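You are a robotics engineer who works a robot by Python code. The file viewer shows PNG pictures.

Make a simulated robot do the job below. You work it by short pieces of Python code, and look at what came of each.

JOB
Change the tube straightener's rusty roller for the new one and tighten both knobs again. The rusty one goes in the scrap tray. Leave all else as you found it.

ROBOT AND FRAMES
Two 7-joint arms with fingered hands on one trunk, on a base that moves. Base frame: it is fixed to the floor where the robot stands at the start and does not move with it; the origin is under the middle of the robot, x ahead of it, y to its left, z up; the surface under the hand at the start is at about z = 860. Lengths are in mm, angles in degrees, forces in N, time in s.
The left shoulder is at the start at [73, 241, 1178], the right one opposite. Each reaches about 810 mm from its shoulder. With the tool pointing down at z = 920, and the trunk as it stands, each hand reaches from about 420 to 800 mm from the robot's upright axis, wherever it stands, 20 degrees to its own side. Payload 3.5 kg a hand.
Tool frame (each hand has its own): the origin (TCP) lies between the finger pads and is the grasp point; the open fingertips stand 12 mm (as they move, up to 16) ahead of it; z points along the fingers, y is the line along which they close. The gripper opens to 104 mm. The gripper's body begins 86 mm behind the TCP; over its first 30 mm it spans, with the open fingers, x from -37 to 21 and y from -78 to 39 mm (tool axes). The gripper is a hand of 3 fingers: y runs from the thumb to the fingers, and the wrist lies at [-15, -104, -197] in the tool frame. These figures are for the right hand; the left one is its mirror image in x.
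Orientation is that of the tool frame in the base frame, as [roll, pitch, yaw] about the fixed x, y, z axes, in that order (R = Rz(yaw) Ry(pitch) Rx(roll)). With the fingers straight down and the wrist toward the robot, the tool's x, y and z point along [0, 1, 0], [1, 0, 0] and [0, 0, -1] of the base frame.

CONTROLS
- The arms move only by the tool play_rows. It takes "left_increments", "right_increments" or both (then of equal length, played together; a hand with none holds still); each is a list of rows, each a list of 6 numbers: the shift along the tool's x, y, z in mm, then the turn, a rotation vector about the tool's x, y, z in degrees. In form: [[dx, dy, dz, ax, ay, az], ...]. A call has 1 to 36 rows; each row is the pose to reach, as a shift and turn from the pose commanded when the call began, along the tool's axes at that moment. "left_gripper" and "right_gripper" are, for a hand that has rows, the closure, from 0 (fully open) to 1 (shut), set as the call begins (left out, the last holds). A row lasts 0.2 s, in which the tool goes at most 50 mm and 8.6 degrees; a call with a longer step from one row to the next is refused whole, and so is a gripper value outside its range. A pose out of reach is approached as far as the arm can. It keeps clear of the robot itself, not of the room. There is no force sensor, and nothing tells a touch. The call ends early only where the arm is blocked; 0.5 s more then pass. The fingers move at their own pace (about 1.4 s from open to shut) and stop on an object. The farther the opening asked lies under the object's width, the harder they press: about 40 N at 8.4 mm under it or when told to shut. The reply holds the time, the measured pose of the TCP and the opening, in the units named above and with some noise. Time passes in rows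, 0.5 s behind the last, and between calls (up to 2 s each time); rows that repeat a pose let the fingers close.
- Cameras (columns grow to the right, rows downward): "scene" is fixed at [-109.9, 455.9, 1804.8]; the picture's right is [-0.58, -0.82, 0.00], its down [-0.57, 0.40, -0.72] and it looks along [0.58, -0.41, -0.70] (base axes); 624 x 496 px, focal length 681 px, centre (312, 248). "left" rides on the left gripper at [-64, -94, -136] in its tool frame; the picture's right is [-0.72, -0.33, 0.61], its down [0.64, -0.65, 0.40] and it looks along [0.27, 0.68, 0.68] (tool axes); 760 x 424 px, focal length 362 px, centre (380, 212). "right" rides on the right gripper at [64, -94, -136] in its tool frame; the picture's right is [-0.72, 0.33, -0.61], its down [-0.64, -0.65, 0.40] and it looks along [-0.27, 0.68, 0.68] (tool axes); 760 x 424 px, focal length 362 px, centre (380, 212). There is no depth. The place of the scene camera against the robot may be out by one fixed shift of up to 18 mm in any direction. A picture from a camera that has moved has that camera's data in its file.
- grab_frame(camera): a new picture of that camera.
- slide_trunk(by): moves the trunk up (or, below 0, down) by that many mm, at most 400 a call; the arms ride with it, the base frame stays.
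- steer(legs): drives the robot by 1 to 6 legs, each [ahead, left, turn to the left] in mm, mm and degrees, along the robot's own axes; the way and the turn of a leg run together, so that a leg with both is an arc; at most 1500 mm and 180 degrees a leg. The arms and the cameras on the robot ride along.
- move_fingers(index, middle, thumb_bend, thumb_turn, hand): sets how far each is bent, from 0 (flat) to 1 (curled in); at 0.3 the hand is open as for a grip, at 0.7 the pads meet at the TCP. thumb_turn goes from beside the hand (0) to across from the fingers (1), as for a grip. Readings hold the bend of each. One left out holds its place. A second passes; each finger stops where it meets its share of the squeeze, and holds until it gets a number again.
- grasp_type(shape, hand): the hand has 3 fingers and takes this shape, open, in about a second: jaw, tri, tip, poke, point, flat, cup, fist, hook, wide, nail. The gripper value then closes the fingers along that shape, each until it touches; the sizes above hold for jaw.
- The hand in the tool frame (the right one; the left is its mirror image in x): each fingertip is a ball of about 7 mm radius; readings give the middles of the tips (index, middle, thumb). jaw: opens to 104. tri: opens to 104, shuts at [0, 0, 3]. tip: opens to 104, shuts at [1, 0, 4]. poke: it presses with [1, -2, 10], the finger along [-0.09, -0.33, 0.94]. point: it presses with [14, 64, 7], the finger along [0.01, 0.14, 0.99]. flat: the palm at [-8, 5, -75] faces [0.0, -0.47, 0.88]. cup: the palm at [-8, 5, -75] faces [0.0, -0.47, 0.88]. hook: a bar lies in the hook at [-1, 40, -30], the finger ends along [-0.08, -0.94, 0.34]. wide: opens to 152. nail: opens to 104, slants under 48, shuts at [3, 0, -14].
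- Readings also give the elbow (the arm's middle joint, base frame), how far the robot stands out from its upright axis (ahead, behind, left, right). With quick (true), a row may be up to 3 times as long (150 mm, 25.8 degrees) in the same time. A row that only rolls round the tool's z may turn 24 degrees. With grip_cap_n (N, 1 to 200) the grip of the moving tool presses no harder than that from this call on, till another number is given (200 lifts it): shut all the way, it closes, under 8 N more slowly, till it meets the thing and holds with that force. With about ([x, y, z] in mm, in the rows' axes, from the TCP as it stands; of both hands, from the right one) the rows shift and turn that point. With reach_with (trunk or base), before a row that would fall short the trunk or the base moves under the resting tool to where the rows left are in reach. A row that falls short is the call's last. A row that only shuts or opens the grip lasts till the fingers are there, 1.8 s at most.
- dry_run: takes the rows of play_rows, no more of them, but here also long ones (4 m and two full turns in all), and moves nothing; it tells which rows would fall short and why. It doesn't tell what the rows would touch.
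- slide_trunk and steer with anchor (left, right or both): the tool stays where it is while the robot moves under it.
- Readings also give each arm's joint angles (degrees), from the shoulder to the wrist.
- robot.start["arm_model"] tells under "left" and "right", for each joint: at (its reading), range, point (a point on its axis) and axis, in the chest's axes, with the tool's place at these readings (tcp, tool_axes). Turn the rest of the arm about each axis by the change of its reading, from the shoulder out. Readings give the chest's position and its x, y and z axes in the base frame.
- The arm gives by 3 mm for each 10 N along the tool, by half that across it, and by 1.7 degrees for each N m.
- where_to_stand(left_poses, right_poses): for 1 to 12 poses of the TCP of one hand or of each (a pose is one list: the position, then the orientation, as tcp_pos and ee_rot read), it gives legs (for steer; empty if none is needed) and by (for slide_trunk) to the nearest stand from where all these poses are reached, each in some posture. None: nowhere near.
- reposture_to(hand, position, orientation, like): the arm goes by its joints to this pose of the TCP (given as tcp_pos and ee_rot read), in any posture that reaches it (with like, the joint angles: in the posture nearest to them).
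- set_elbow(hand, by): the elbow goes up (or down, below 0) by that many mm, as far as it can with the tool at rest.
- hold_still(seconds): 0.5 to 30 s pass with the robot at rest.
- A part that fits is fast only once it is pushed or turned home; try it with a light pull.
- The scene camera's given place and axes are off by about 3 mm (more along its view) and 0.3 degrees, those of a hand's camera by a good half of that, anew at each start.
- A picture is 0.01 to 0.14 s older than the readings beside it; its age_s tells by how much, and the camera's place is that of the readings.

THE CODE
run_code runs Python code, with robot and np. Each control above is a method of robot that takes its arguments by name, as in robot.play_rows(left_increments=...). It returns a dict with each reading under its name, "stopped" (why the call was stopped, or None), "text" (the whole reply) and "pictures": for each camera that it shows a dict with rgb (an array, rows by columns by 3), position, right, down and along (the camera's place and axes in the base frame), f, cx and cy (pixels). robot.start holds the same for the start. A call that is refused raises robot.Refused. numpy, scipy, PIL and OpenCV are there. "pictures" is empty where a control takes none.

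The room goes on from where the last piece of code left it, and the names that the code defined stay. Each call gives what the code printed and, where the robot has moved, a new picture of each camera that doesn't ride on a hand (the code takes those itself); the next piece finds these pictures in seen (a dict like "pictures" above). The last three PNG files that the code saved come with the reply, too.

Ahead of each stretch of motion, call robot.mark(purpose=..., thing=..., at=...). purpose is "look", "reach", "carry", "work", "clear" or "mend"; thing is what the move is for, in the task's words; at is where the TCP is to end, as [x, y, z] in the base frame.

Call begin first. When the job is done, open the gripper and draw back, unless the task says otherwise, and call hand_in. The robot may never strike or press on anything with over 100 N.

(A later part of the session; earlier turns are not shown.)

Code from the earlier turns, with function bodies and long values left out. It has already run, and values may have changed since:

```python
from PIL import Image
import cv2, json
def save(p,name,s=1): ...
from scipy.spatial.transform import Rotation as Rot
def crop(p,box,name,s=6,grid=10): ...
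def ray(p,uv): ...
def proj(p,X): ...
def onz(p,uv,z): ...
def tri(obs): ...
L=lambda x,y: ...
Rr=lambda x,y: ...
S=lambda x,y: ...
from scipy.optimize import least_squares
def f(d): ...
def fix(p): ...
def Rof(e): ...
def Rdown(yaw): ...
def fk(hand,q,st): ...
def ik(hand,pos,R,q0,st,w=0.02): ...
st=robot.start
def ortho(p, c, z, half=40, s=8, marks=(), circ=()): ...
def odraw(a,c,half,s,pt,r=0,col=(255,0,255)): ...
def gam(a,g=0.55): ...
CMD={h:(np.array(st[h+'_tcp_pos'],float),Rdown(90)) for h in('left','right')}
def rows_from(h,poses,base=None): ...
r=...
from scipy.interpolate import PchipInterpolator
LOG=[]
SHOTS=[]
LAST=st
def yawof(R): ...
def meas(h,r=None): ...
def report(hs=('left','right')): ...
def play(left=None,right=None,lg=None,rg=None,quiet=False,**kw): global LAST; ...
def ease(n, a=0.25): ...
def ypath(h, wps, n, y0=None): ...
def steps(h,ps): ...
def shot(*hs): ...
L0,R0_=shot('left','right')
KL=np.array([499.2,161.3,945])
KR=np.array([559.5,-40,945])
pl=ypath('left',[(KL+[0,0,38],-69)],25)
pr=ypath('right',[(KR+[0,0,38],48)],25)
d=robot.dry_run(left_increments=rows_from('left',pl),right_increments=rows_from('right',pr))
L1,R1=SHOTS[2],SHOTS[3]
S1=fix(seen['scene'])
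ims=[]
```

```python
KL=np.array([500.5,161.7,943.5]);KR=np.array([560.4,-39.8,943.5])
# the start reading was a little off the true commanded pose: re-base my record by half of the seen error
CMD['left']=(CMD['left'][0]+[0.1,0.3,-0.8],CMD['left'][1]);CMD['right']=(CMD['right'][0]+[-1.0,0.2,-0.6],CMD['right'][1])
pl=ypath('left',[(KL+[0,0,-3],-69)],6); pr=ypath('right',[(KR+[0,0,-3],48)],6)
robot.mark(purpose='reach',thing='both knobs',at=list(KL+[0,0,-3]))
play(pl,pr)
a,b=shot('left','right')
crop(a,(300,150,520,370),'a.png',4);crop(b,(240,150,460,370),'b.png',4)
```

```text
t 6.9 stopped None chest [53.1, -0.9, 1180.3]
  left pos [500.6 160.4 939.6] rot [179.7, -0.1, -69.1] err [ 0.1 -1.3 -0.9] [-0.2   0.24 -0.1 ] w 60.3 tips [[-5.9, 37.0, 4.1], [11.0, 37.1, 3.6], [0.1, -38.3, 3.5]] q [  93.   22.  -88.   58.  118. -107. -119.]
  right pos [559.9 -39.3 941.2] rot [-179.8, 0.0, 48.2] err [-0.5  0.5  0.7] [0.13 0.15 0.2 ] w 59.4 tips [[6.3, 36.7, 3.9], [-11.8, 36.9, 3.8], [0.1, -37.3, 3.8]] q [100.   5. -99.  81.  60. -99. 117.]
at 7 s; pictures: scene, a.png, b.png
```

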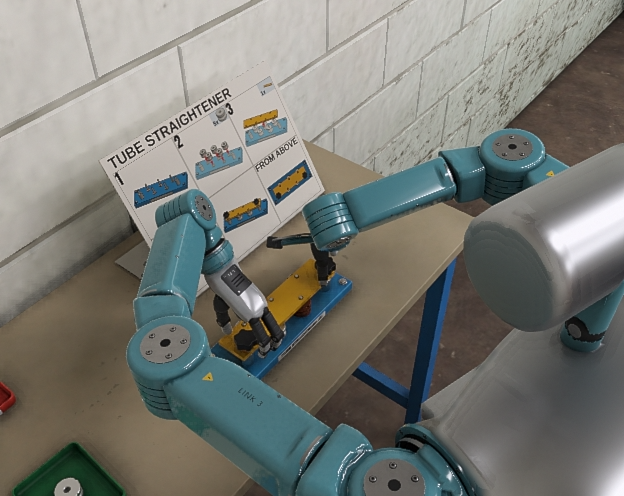

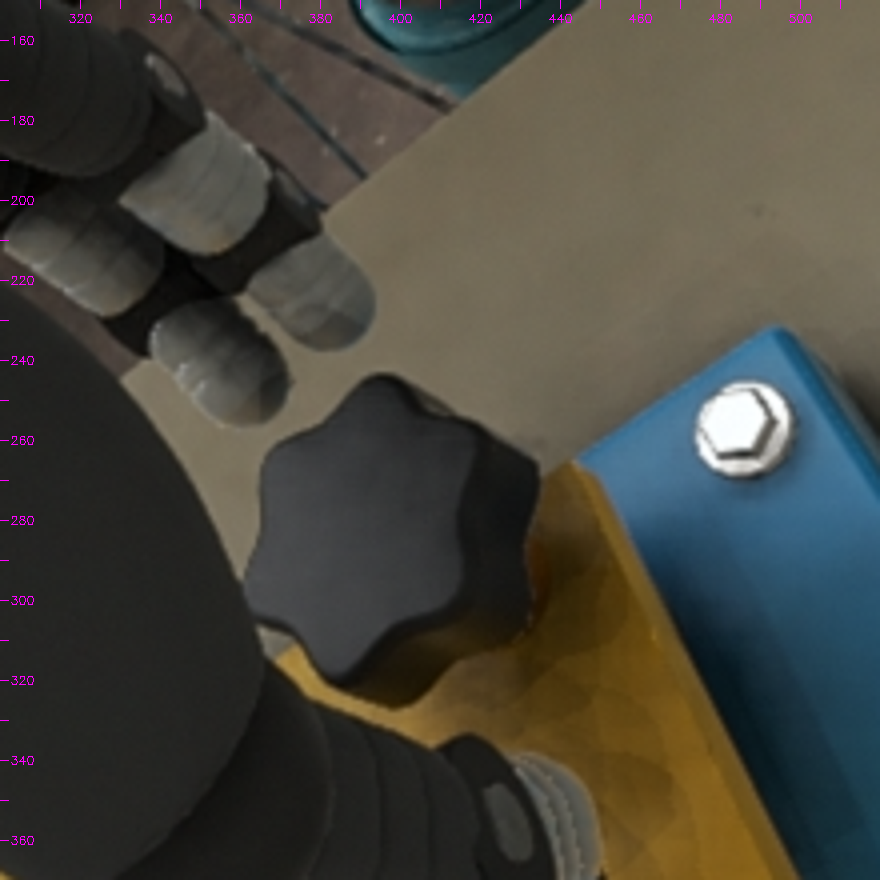

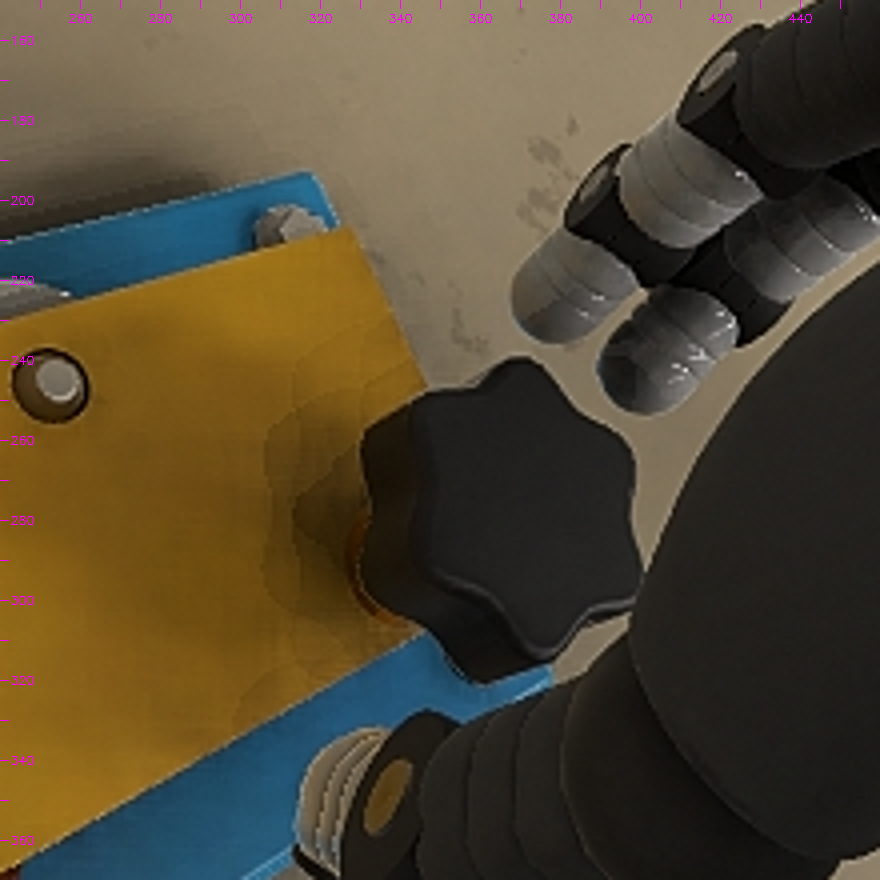

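```python
robot.mark(purpose='work',thing='both knobs (unscrew)',at=list(KL+[0,0,-3]))
play(lg=0.82,rg=0.82)
a,b=shot('left','right')
crop(a,(300,150,520,370),'a.png',4);crop(b,(240,150,460,370),'b.png',4)
print(LAST['text'])
```

```text
t 8.6 stopped None chest [53.3, -0.9, 1180.3]
  left pos [500.9 160.2 939.4] rot [179.7, -0.1, -69.1] err [ 0.4 -1.5 -1.1] [-0.2   0.24 -0.1 ] w 23.1 tips [[-5.9, 19.6, 5.1], [11.1, 19.2, 3.2], [1.8, -21.7, 3.1]] q [  93.   22.  -88.   58.  118. -107. -119.]
  right pos [561.7 -39.9 940.2] rot [-179.7, 0.1, 48.2] err [ 1.3 -0.1 -0.3] [0.13 0.29 0.2 ] w 23.6 tips [[8.0, 21.3, 3.9], [-10.9, 19.9, 3.5], [-1.6, -21.3, 2.7]] q [100.   6. -99.  81.  60. -99. 117.]
t: 8.6
left_tcp_pos: [500.9, 160.2, 939.4]
left_ee_rot: [179.7, -0.1, -69.1]
left_grip_width: 23.1
left_shape: jaw
left_bend: [0.6, 0.61, 0.58, 1.0]
left_fingertips: [[-5.9, 19.6, 5.1], [11.1, 19.2, 3.2], [1.8, -21.7, 3.1]]
left_joint angles: [93.0, 21.7, -87.5, 57.7, 117.5, -107.2, -118.7]
left_elbow: [364.3, 323.1, 1151.5]
right_tcp_pos: [561.7, -39.9, 940.2]
right_ee_rot: [-179.7, 0.1, 48.2]
right_grip_width: 23.6
right_shape: jaw
right_bend: [0.6, 0.61, 0.58, 1.0]
right_fingertips: [[8.0, 21.3, 3.9], [-10.9, 19.9, 3.5], [-1.6, -21.3, 2.7]]
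right_joint angles: [99.5, 5.5, -98.8, 81.3, 59.8, -98.9, 117.2]
right_elbow: [375.5, -238.7, 1177.3]
left joints allow a turn about the tool's z of: [50.0, -190.0]
right joints allow a turn about the tool's z of: [60.0, -170.0]
trunk travel left (down, up): [-275.0, 479.0]
robot x, y, heading: [-2.4, 3.2, -0.2]
stands out: [666.0, 240.0, 391.0, 305.0]
chest position: [53.3, -0.9, 1180.3]
chest axes: [[0.9888, 0.0, -0.149], [0.0, 1.0, 0.0], [0.149, 0.0, 0.9888]]
at 9 s; pictures: scene, a.png, b.png
```

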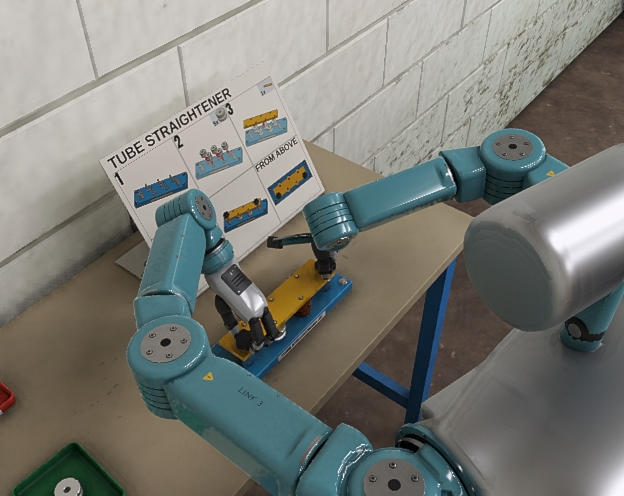

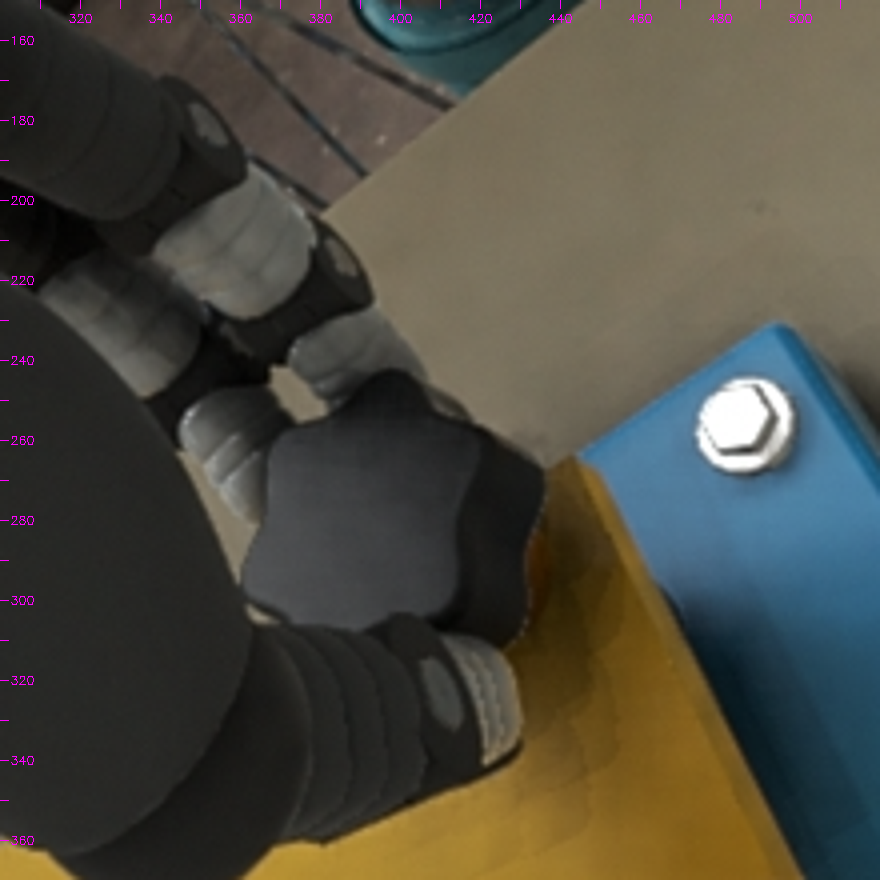

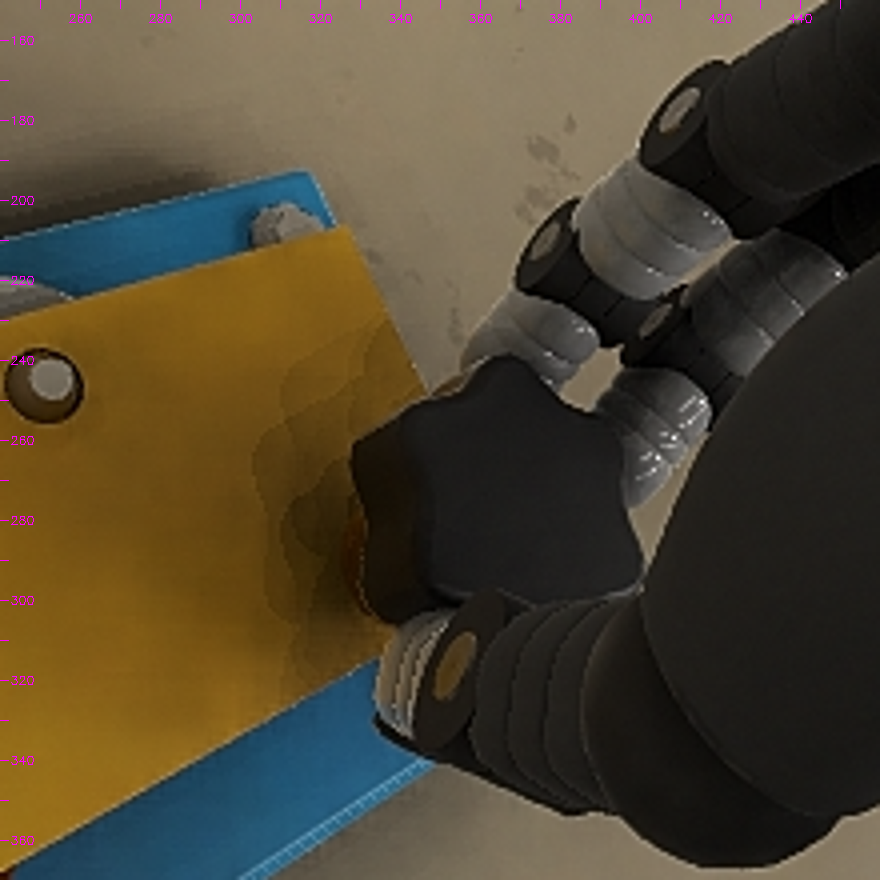

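```python
pl=ypath('left',[(KL+[0,0,-2.7],-69+50)],10); pr=ypath('right',[(KR+[0,0,-2.7],48+50)],10)
print(steps('left',pl))
play(pl,pr)
a,b=shot('left','right')
save(a,'a.png',1.5);save(b,'b.png',1.5)
Image.fromarray(np.hstack([np.array(Image.fromarray(gam(a['rgb'][200:370,320:490],0.7)).resize((680,680),Image.BICUBIC)),np.array(Image.fromarray(gam(b['rgb'][200:370,270:440],0.7)).resize((680,680),Image.BICUBIC))])).save('c.png')
```

```text
(np.float64(0.03720238095240802), np.float64(6.20039682539683))
t 11.1 stopped None chest [53.5, -1.3, 1180.4]
  left pos [502.  160.4 939.5] rot [-179.9, 0.0, -18.8] err [ 1.5 -1.3 -1.3] [ 0.09 -0.03  0.2 ] w 24.3 tips [[-7.1, 19.8, 3.7], [11.7, 18.8, 2.9], [0.9, -21.3, 2.5]] q [ 90.  40. -84.  81. 118. -77. -73.]
  right pos [561.6 -42.  940.3] rot [-179.9, 0.2, 98.2] err [ 1.2 -2.2 -0.5] [-0.21  0.07  0.2 ] w 23.7 tips [[6.0, 21.0, 2.9], [-11.4, 19.2, 3.0], [1.3, -22.1, 3.2]] q [ 102.   22. -102.   98.   55.  -68.   78.]
at 11 s; pictures: scene, a.png, b.png, c.png
```

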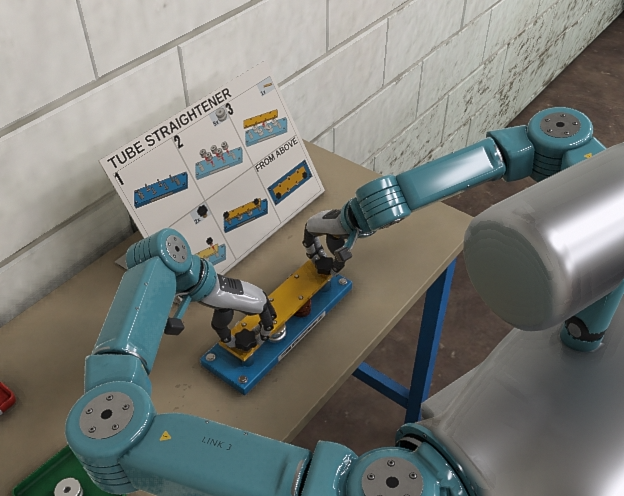

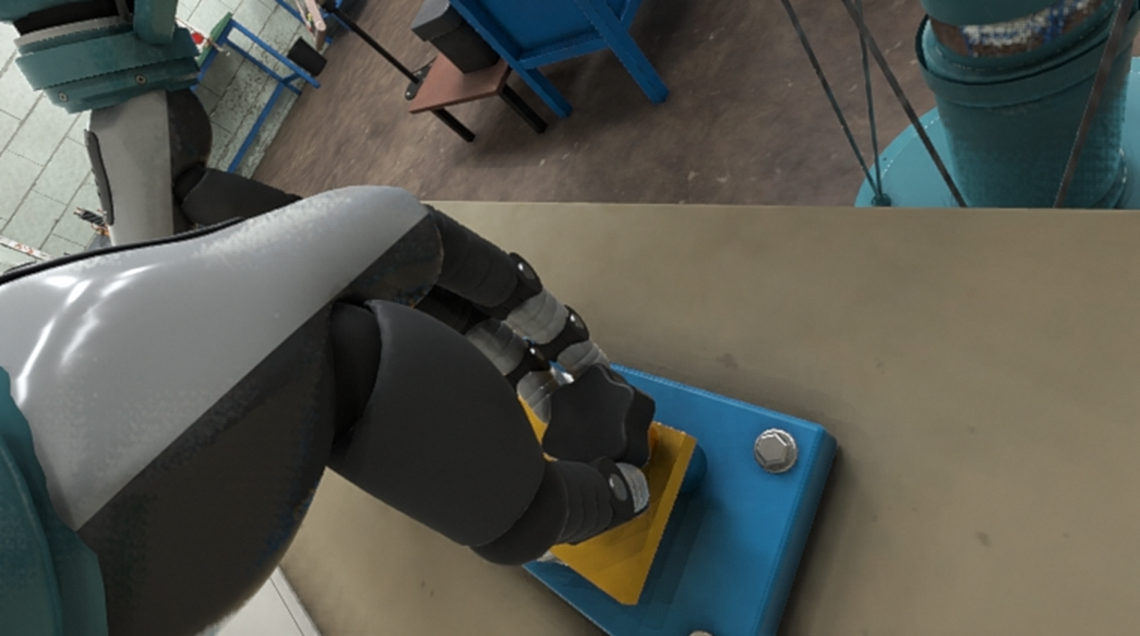

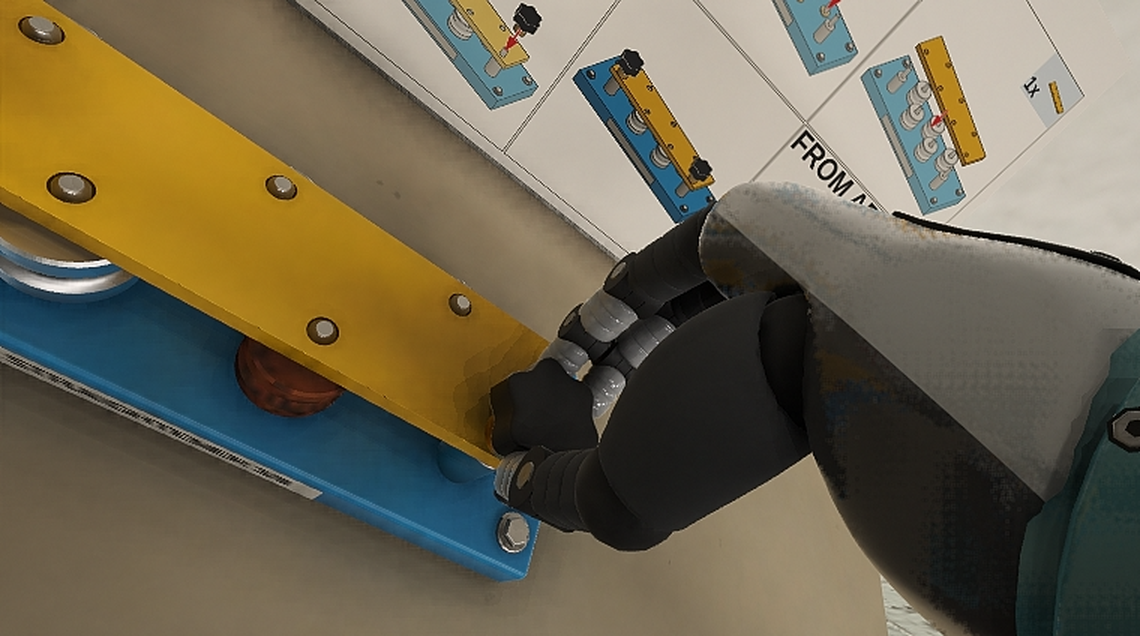

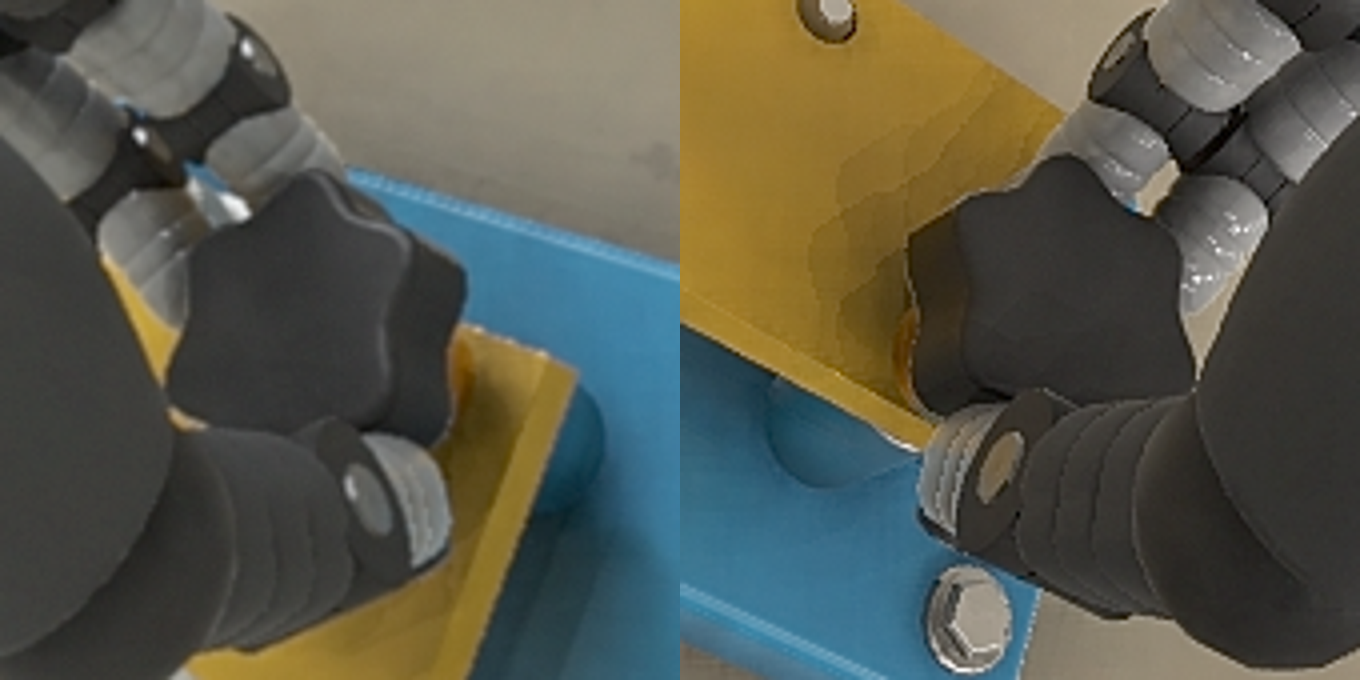

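```python
pl=ypath('left',[(KL+[0,0,-1.8],117)],15); pr=ypath('right',[(KR+[0,0,-2],203)],15)
# rows that only roll may be larger; keep the small rise within limits
print(steps('left',pl),steps('right',pr))
pl=ypath('left',[(KL+[0,0,-1.8],117)],20); pr=ypath('right',[(KR+[0,0,-2],203)],20)
print(steps('left',pl),steps('right',pr))
def knobview(a,b,name='c.png'):
    Image.fromarray(np.hstack([np.array(Image.fromarray(gam(a['rgb'][200:370,320:490],0.7)).resize((680,680),Image.BICUBIC)),np.array(Image.fromarray(gam(b['rgb'][200:370,270:440],0.7)).resize((680,680),Image.BICUBIC))])).save(name)
play(pl,pr)
a,b=shot('left','right')
save(a,'a.png',1.5);save(b,'b.png',1.5);knobview(a,b)
```

```text
(np.float64(0.07440476190481604), np.float64(11.243386243386256)) (np.float64(0.05787037037043774), np.float64(8.680555555555577))
(np.float64(0.055803571428668874), np.float64(8.432539682539716)) (np.float64(0.043402777777828305), np.float64(6.510416666666696))
t 15.4 stopped None chest [53.9, -0.0, 1181.1]
  left pos [499.4 162.8 941.1] rot [-179.8, 0.1, 117.1] err [-1.1  1.1 -0.6] [-0.18  0.13  0.1 ] w 24.7 tips [[-4.4, 20.8, 3.2], [11.5, 18.4, 2.8], [-0.8, -22.1, 3.2]] q [ 94.  37. -92. 118.  49. -99. 107.]
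  right pos [561.7 -38.  942.2] rot [179.6, 0.3, -156.9] err [1.3 1.8 0.7] [ 0.49 -0.12  0.1 ] w 23.8 tips [[4.8, 21.1, 4.8], [-11.2, 18.9, 3.3], [-1.8, -22.0, 2.4]] q [ 92.  11. -83.  47. 118. -82. -80.]
at 15 s; pictures: scene, a.png, b.png, c.png
```

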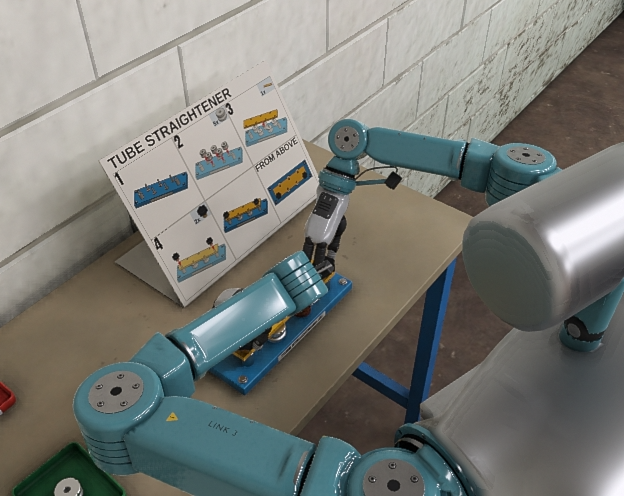

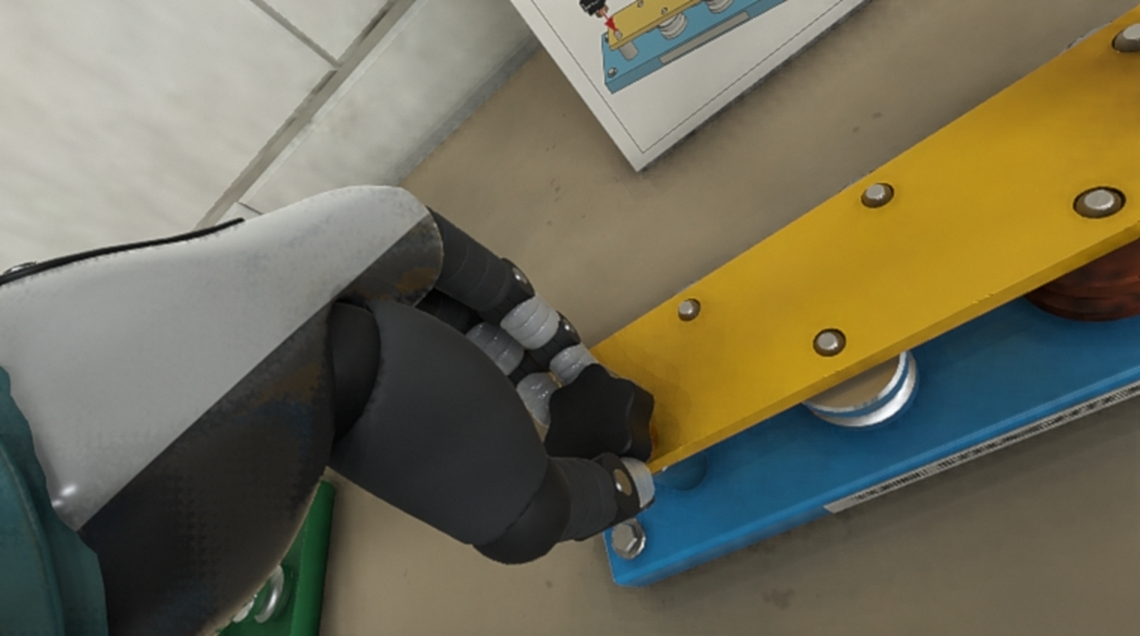

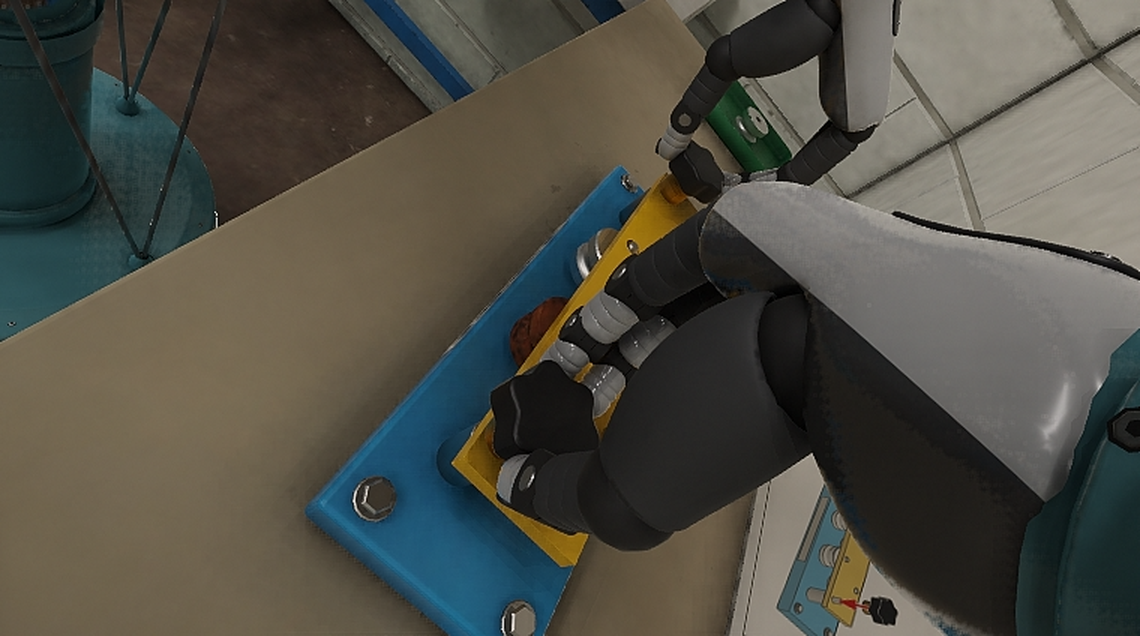

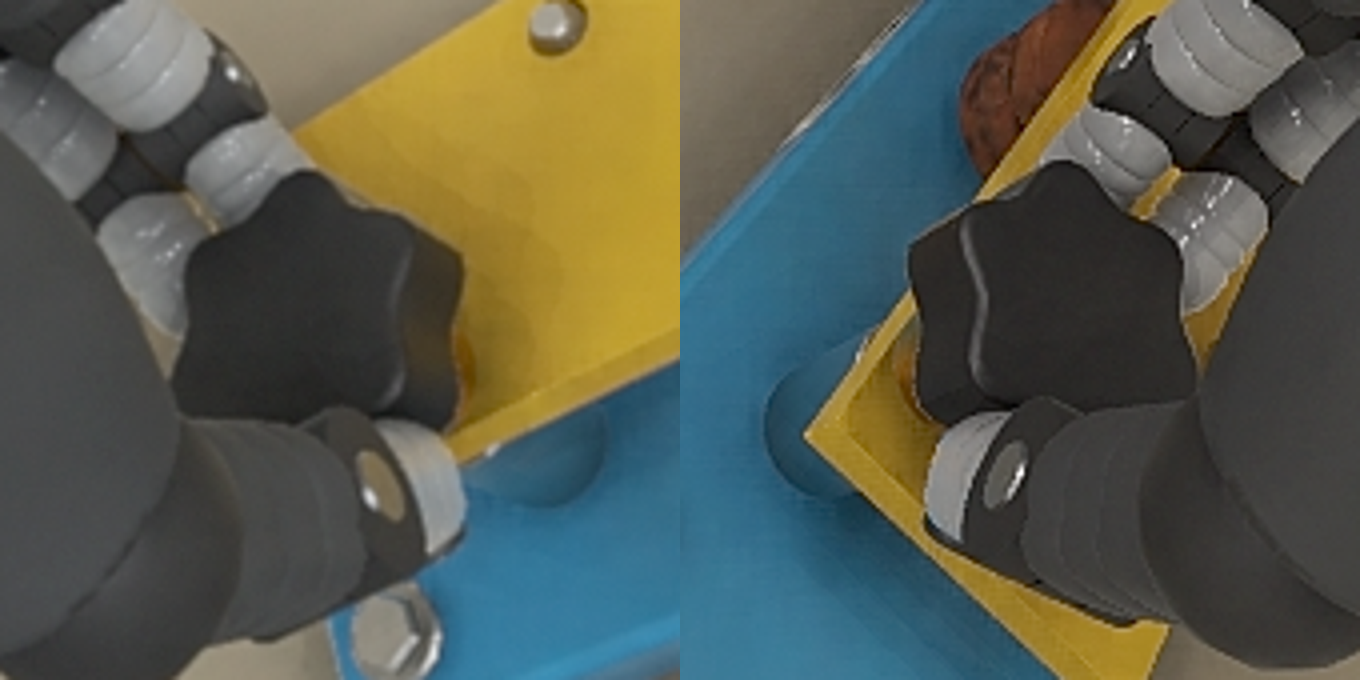

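```python
bb=dict(b);bb['rgb']=gam(b['rgb'],0.6)
crop(bb,(410,50,540,170),'a.png',10)
aa=dict(a);aa['rgb']=gam(a['rgb'],0.6)
crop(aa,(130,300,250,424),'b.png',8)
```

```text
at 15 s; pictures: a.png, b.png
```

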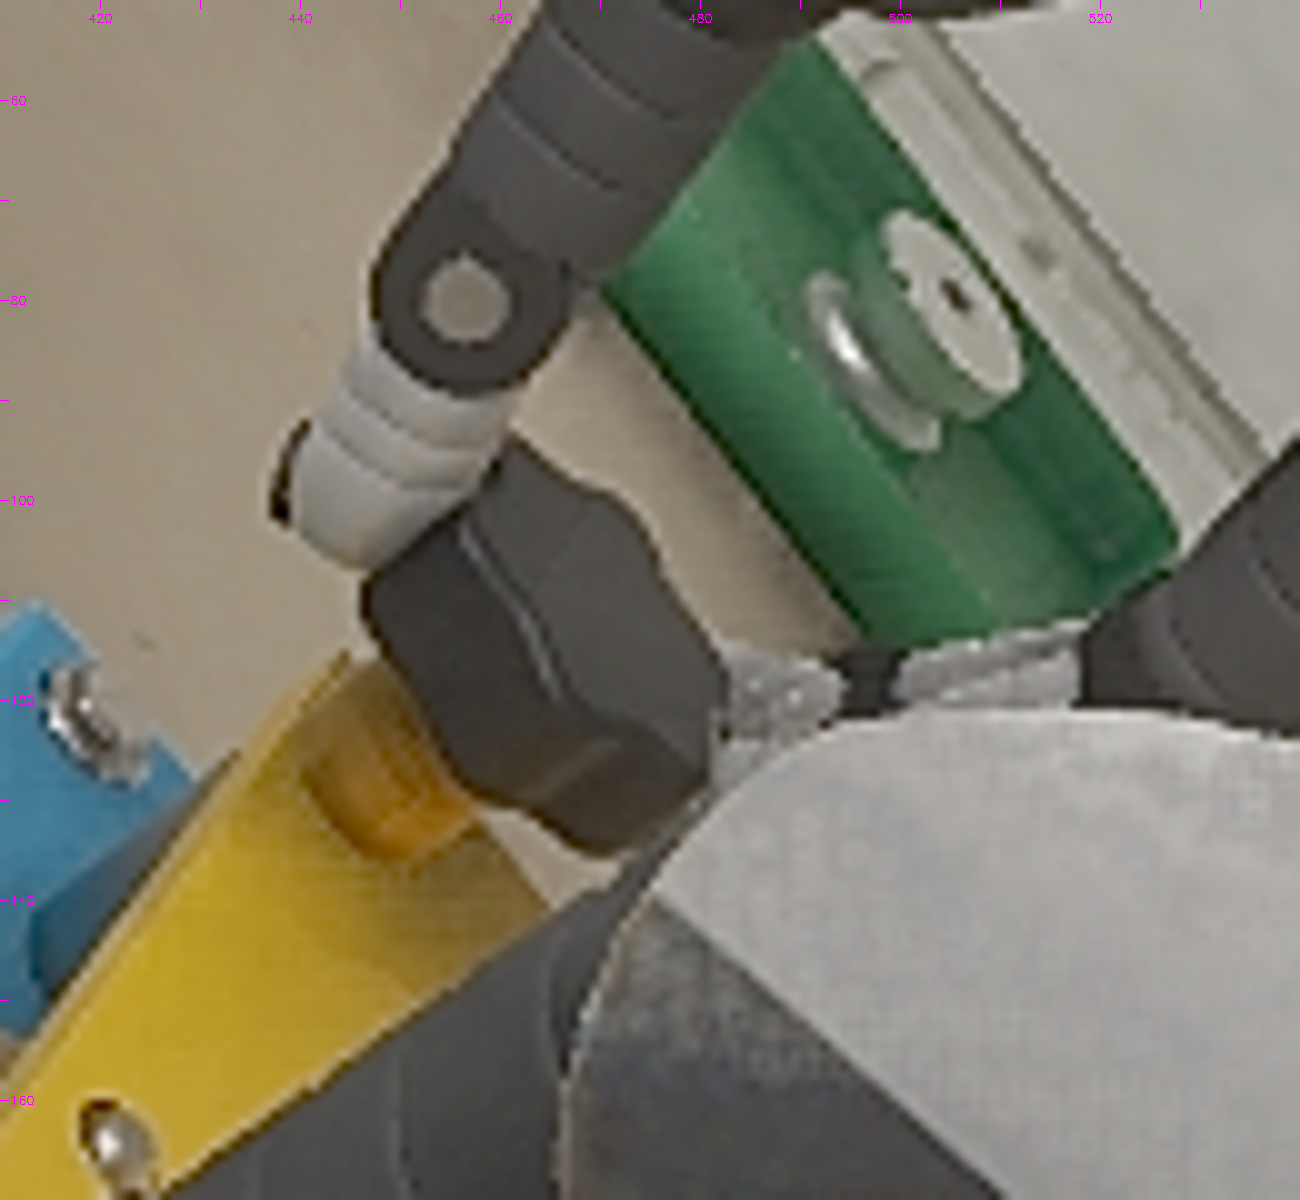

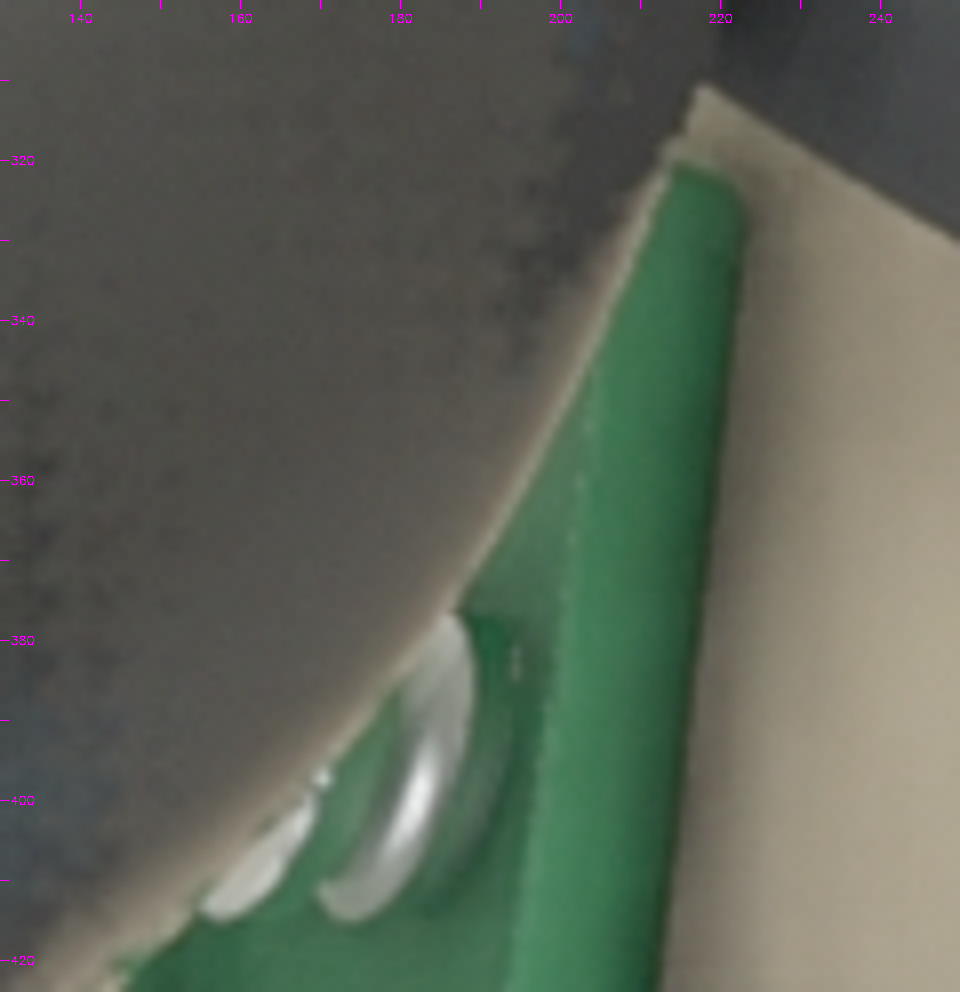

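```python
from scipy.ndimage import map_coordinates, gaussian_filter
HOLES={'B3':[587.3,4.2,914.4],'F2':[541.1,26.9,914.4],'B2':[567.2,71.4,914.4],'F1':[520.9,94.2,914.4],'B1':[546.9,138.7,914.4]}
u=np.array([-0.2855,0.9584,0]);v=np.array([0.9584,0.2855,0])
BOLTS={'RF':np.array([553.8,-76.4,879.]),'LF':np.array([474.9,187.8,879.])}
BOLTS['RB']=BOLTS['RF']+74*v;BOLTS['LB']=BOLTS['LF']+74*v
def sheet(shots,feats,name,half=14,s=6):
    rows=[]
    for p in shots:
        row=[]
        for k,X in feats.items():
            a=ortho(p,X,X[2],half,s); 
            if (np.asarray(X)-p['position'])@p['along']<0:a[:]=0
            a=gam(a,0.75);odraw(a,X,half,s,X)
            cv2.putText(a,f"{p['id']}{p['cam'][0]} {k}",(2,12),cv2.FONT_HERSHEY_SIMPLEX,0.45,(255,255,255),1);row.append(a)
        rows.append(np.hstack(row))
    Image.fromarray(np.vstack(rows)).save(name)
F={**HOLES,**BOLTS}
sheet([p for p in SHOTS if p['cam']=='left'],F,'a.png');sheet([p for p in SHOTS if p['cam']=='right'],F,'b.png')
```

```text
at 15 s; pictures: a.png, b.png
```

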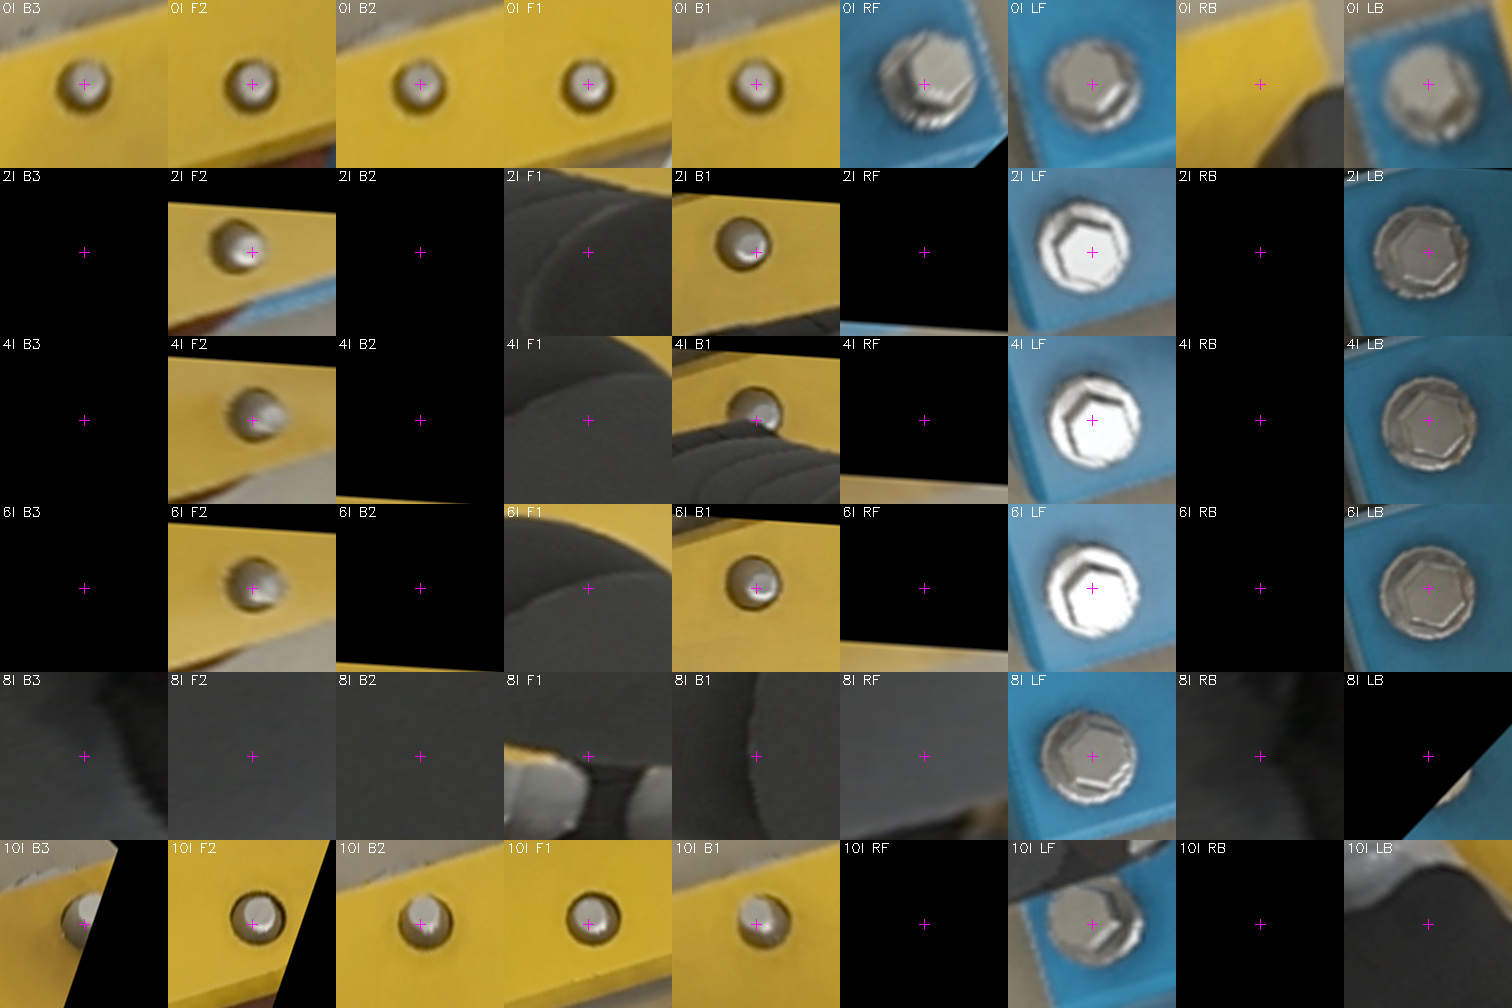

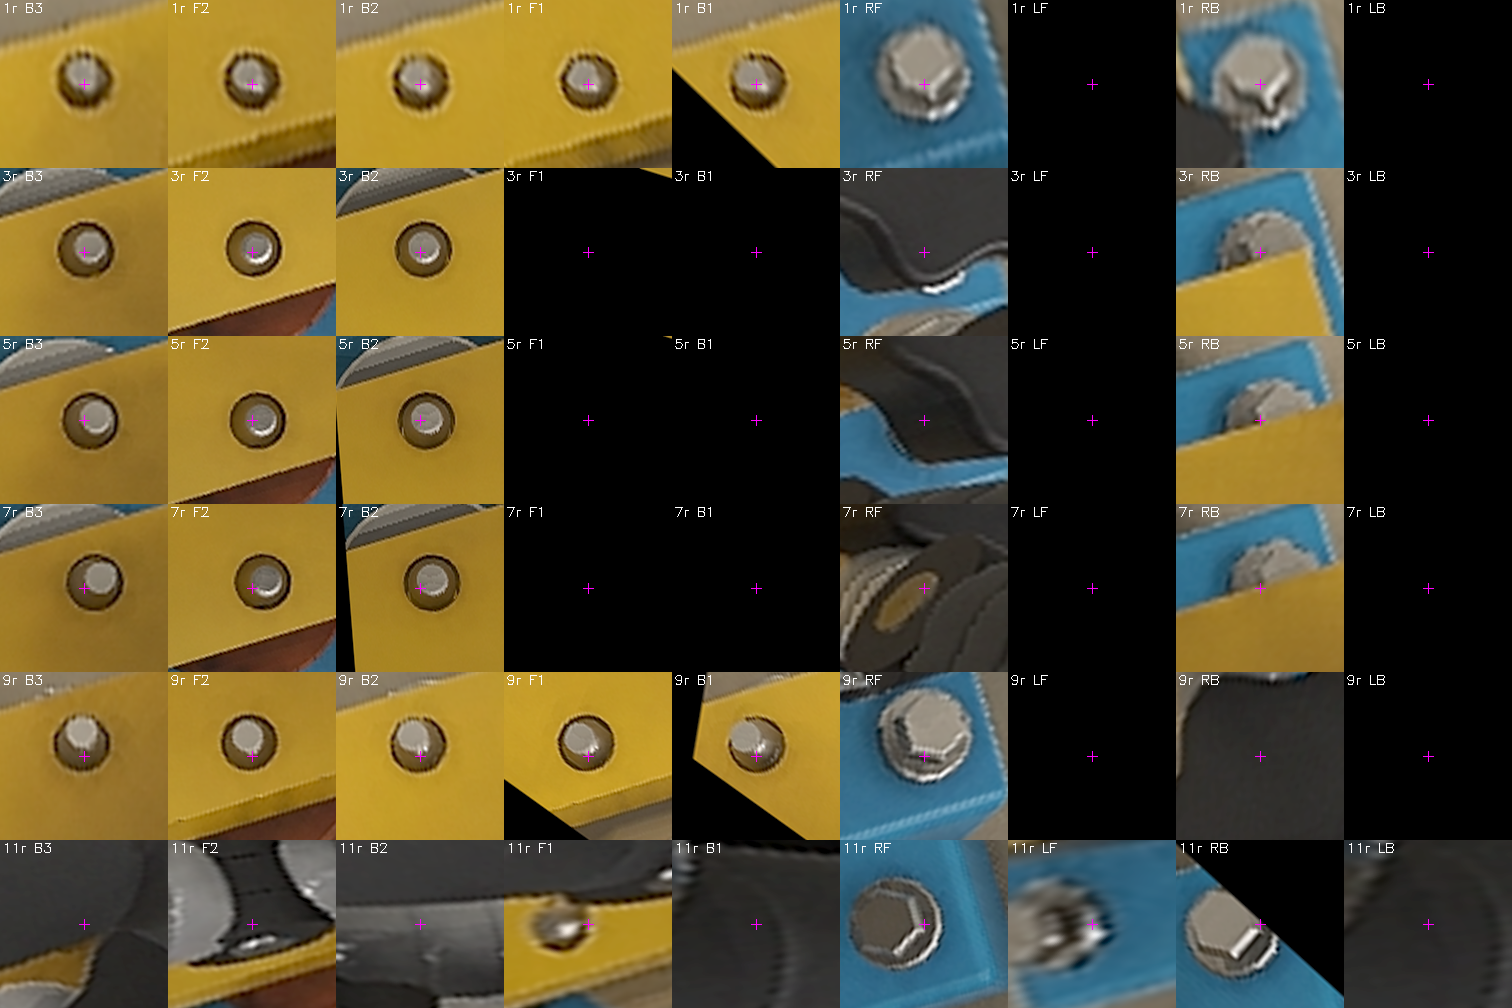

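```python
def sample(p,X):
    uv=proj(p,X)-0.5
    im=p.setdefault('fl',np.asarray(p['rgb']).astype(np.float32))
    out=np.stack([map_coordinates(im[...,c],[uv[...,1],uv[...,0]],order=1,cval=np.nan) for c in range(3)],-1)
    return out
def circ_fit(p,X,r,kind,search=4.0,tol=0.35):
    X=np.array(X,float)
    th=np.linspace(0,2*np.pi,48,endpoint=False);D=np.stack([np.cos(th),np.sin(th),0*th],-1)
    def val(c):
        if kind=='hole': return (c[...,0]+c[...,1])/2-c[...,2]*0.8
        if kind=='washer': return (c[...,2]-c[...,0])/(c.sum(-1)+30)*300
        return kind(c)
    best=None
    g=np.arange(-search,search+.01,0.4)
    C=np.array([[a,b,0] for a in g for b in g])+X
    sc=np.nanmean(np.clip(val(sample(p,C[:,None]+D*(r+0.7)))-val(sample(p,C[:,None]+D*(r-0.5))),-60,60),1)
    if np.all(np.isnan(sc)):return None
    c=C[np.nanargmax(sc)]
    for it in range(2):
        rr=np.arange(r-1.2,r+1.21,0.05)
        V=val(sample(p,c+D[:,None]*rr[None,:,None]))
        G=np.gradient(gaussian_filter(V,(0,3)),axis=1)
        ok=~np.isnan(G).any(1)
        if ok.sum()<20:return None
        i=np.argmax(np.nan_to_num(G),1);m=np.nan_to_num(G).max(1);ok&=(m>0.35*np.percentile(m[ok],75))&(i>0)&(i<len(rr)-1)
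        E=(c+D*rr[i][:,None])[ok]
        if len(E)<15:return None
        s=least_squares(lambda x:np.r_[np.linalg.norm(E[:,:2]-x[:2],axis=1)-x[2],(x[2]-r)*2],np.r_[c[:2],r],loss='cauchy',f_scale=0.12)
        c=np.r_[s.x[:2],X[2]]
    inl=(np.abs(s.fun[:-1])<tol).sum()/48
    return c,s.x[2],inl
import warnings;warnings.filterwarnings('ignore')
def detect(p,F,verbose=True,thr=0.62):
    o={}
    for k,X in F.items():
        if (np.asarray(X)-p['position'])@p['along']<30:continue
        uv=proj(p,X)
        if not(5<uv[0]<755 and 5<uv[1]<419):continue
        kind,r=('hole',4.5) if k in HOLES else('washer',8.0)
        f=circ_fit(p,X,r,kind)
        if f is None:continue
        if f[2]>thr:
            o[k]=proj(p,f[0])
            if verbose:print(p['id'],k,f[0]-X,round(f[1],2),round(f[2],2))
    p['obs']=o
for p in SHOTS:detect(p,F)
```

```text
0 B3 [-0.45 -0.01  0.  ] 4.58 0.96
0 F2 [-0.49  0.07  0.  ] 4.58 0.96
0 B2 [-0.6   0.09  0.  ] 4.56 0.92
0 F1 [-0.5   0.04  0.  ] 4.5 1.0
0 B1 [-0.59 -0.08  0.  ] 4.49 0.98
0 RF [ 0.73 -0.74  0.  ] 8.29 0.79
0 LF [-0.27 -0.54  0.  ] 8.04 0.71
0 LB [-1.83 -0.84  0.  ] 8.59 0.81
1 B3 [ 0.54 -0.06  0.  ] 4.61 0.83
1 F2 [ 0.51 -0.04  0.  ] 4.69 0.9
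1 B2 [ 0.28 -0.15  0.  ] 4.73 0.9
1 F1 [ 0.36 -0.18  0.  ] 4.75 0.98
1 B1 [ 0.29 -0.31  0.  ] 4.7 0.9
1 RF [1.68 0.03 0.  ] 8.03 0.69
1 RB [ 0.01 -0.1   0.  ] 8.45 0.65
2 F2 [0.81 2.45 0.  ] 4.68 0.92
2 B1 [1.3  2.17 0.  ] 4.59 1.0
2 LF [0.72 1.35 0.  ] 7.86 0.98
2 LB [-0.21  1.11  0.  ] 8.06 1.0
3 B3 [ 0.32 -0.27  0.  ] 4.69 0.98
3 F2 [ 0.52 -0.28  0.  ] 4.66 1.0
3 B2 [ 0.39 -0.59  0.  ] 4.7 1.0
4 F2 [ 0.69 -0.65  0.  ] 4.68 0.83
4 B1 [0.81 0.2  0.  ] 4.81 0.65
4 LF [-0.37 -0.36  0.  ] 7.86 0.85
4 LB [-0.7  -0.22  0.  ] 8.09 1.0
5 B3 [-0.22 -1.07  0.  ] 4.71 1.0
5 F2 [-0.14 -0.96  0.  ] 4.7 1.0
5 B2 [-0.16 -1.07  0.  ] 4.75 1.0
6 F2 [ 0.38 -0.4   0.  ] 4.72 0.88
6 B1 [0.77 0.49 0.  ] 4.68 0.98
6 LF [-0.62 -0.07  0.  ] 7.93 0.9
6 LB [-0.86 -0.02  0.  ] 8.11 1.0
7 B3 [ 0.87 -1.82  0.  ] 4.74 1.0
7 F2 [ 0.96 -1.81  0.  ] 4.69 1.0
7 B2 [ 0.79 -2.01  0.  ] 4.72 0.98
8 LF [-0.29  0.49  0.  ] 8.05 0.83
9 B3 [2.04 0.4  0.  ] 4.71 0.92
9 F2 [2.22 0.42 0.  ] 4.68 1.0
9 B2 [1.88 0.29 0.  ] 4.69 0.96
9 F1 [2.13 0.27 0.  ] 4.71 1.0
9 B1 [ 1.9  -0.15  0.  ] 4.71 0.92
9 RF [ 3.58 -0.31  0.  ] 7.87 0.96
10 F2 [ 0.89 -0.99  0.  ] 4.6 1.0
10 B2 [ 0.1  -0.99  0.  ] 4.59 1.0
10 F1 [ 0.77 -0.95  0.  ] 4.55 1.0
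10 B1 [ 0.28 -1.37  0.  ] 4.57 1.0
11 RF [0.08 4.6  0.  ] 7.74 1.0
at 15 s; pictures: none, as the robot has not moved
```

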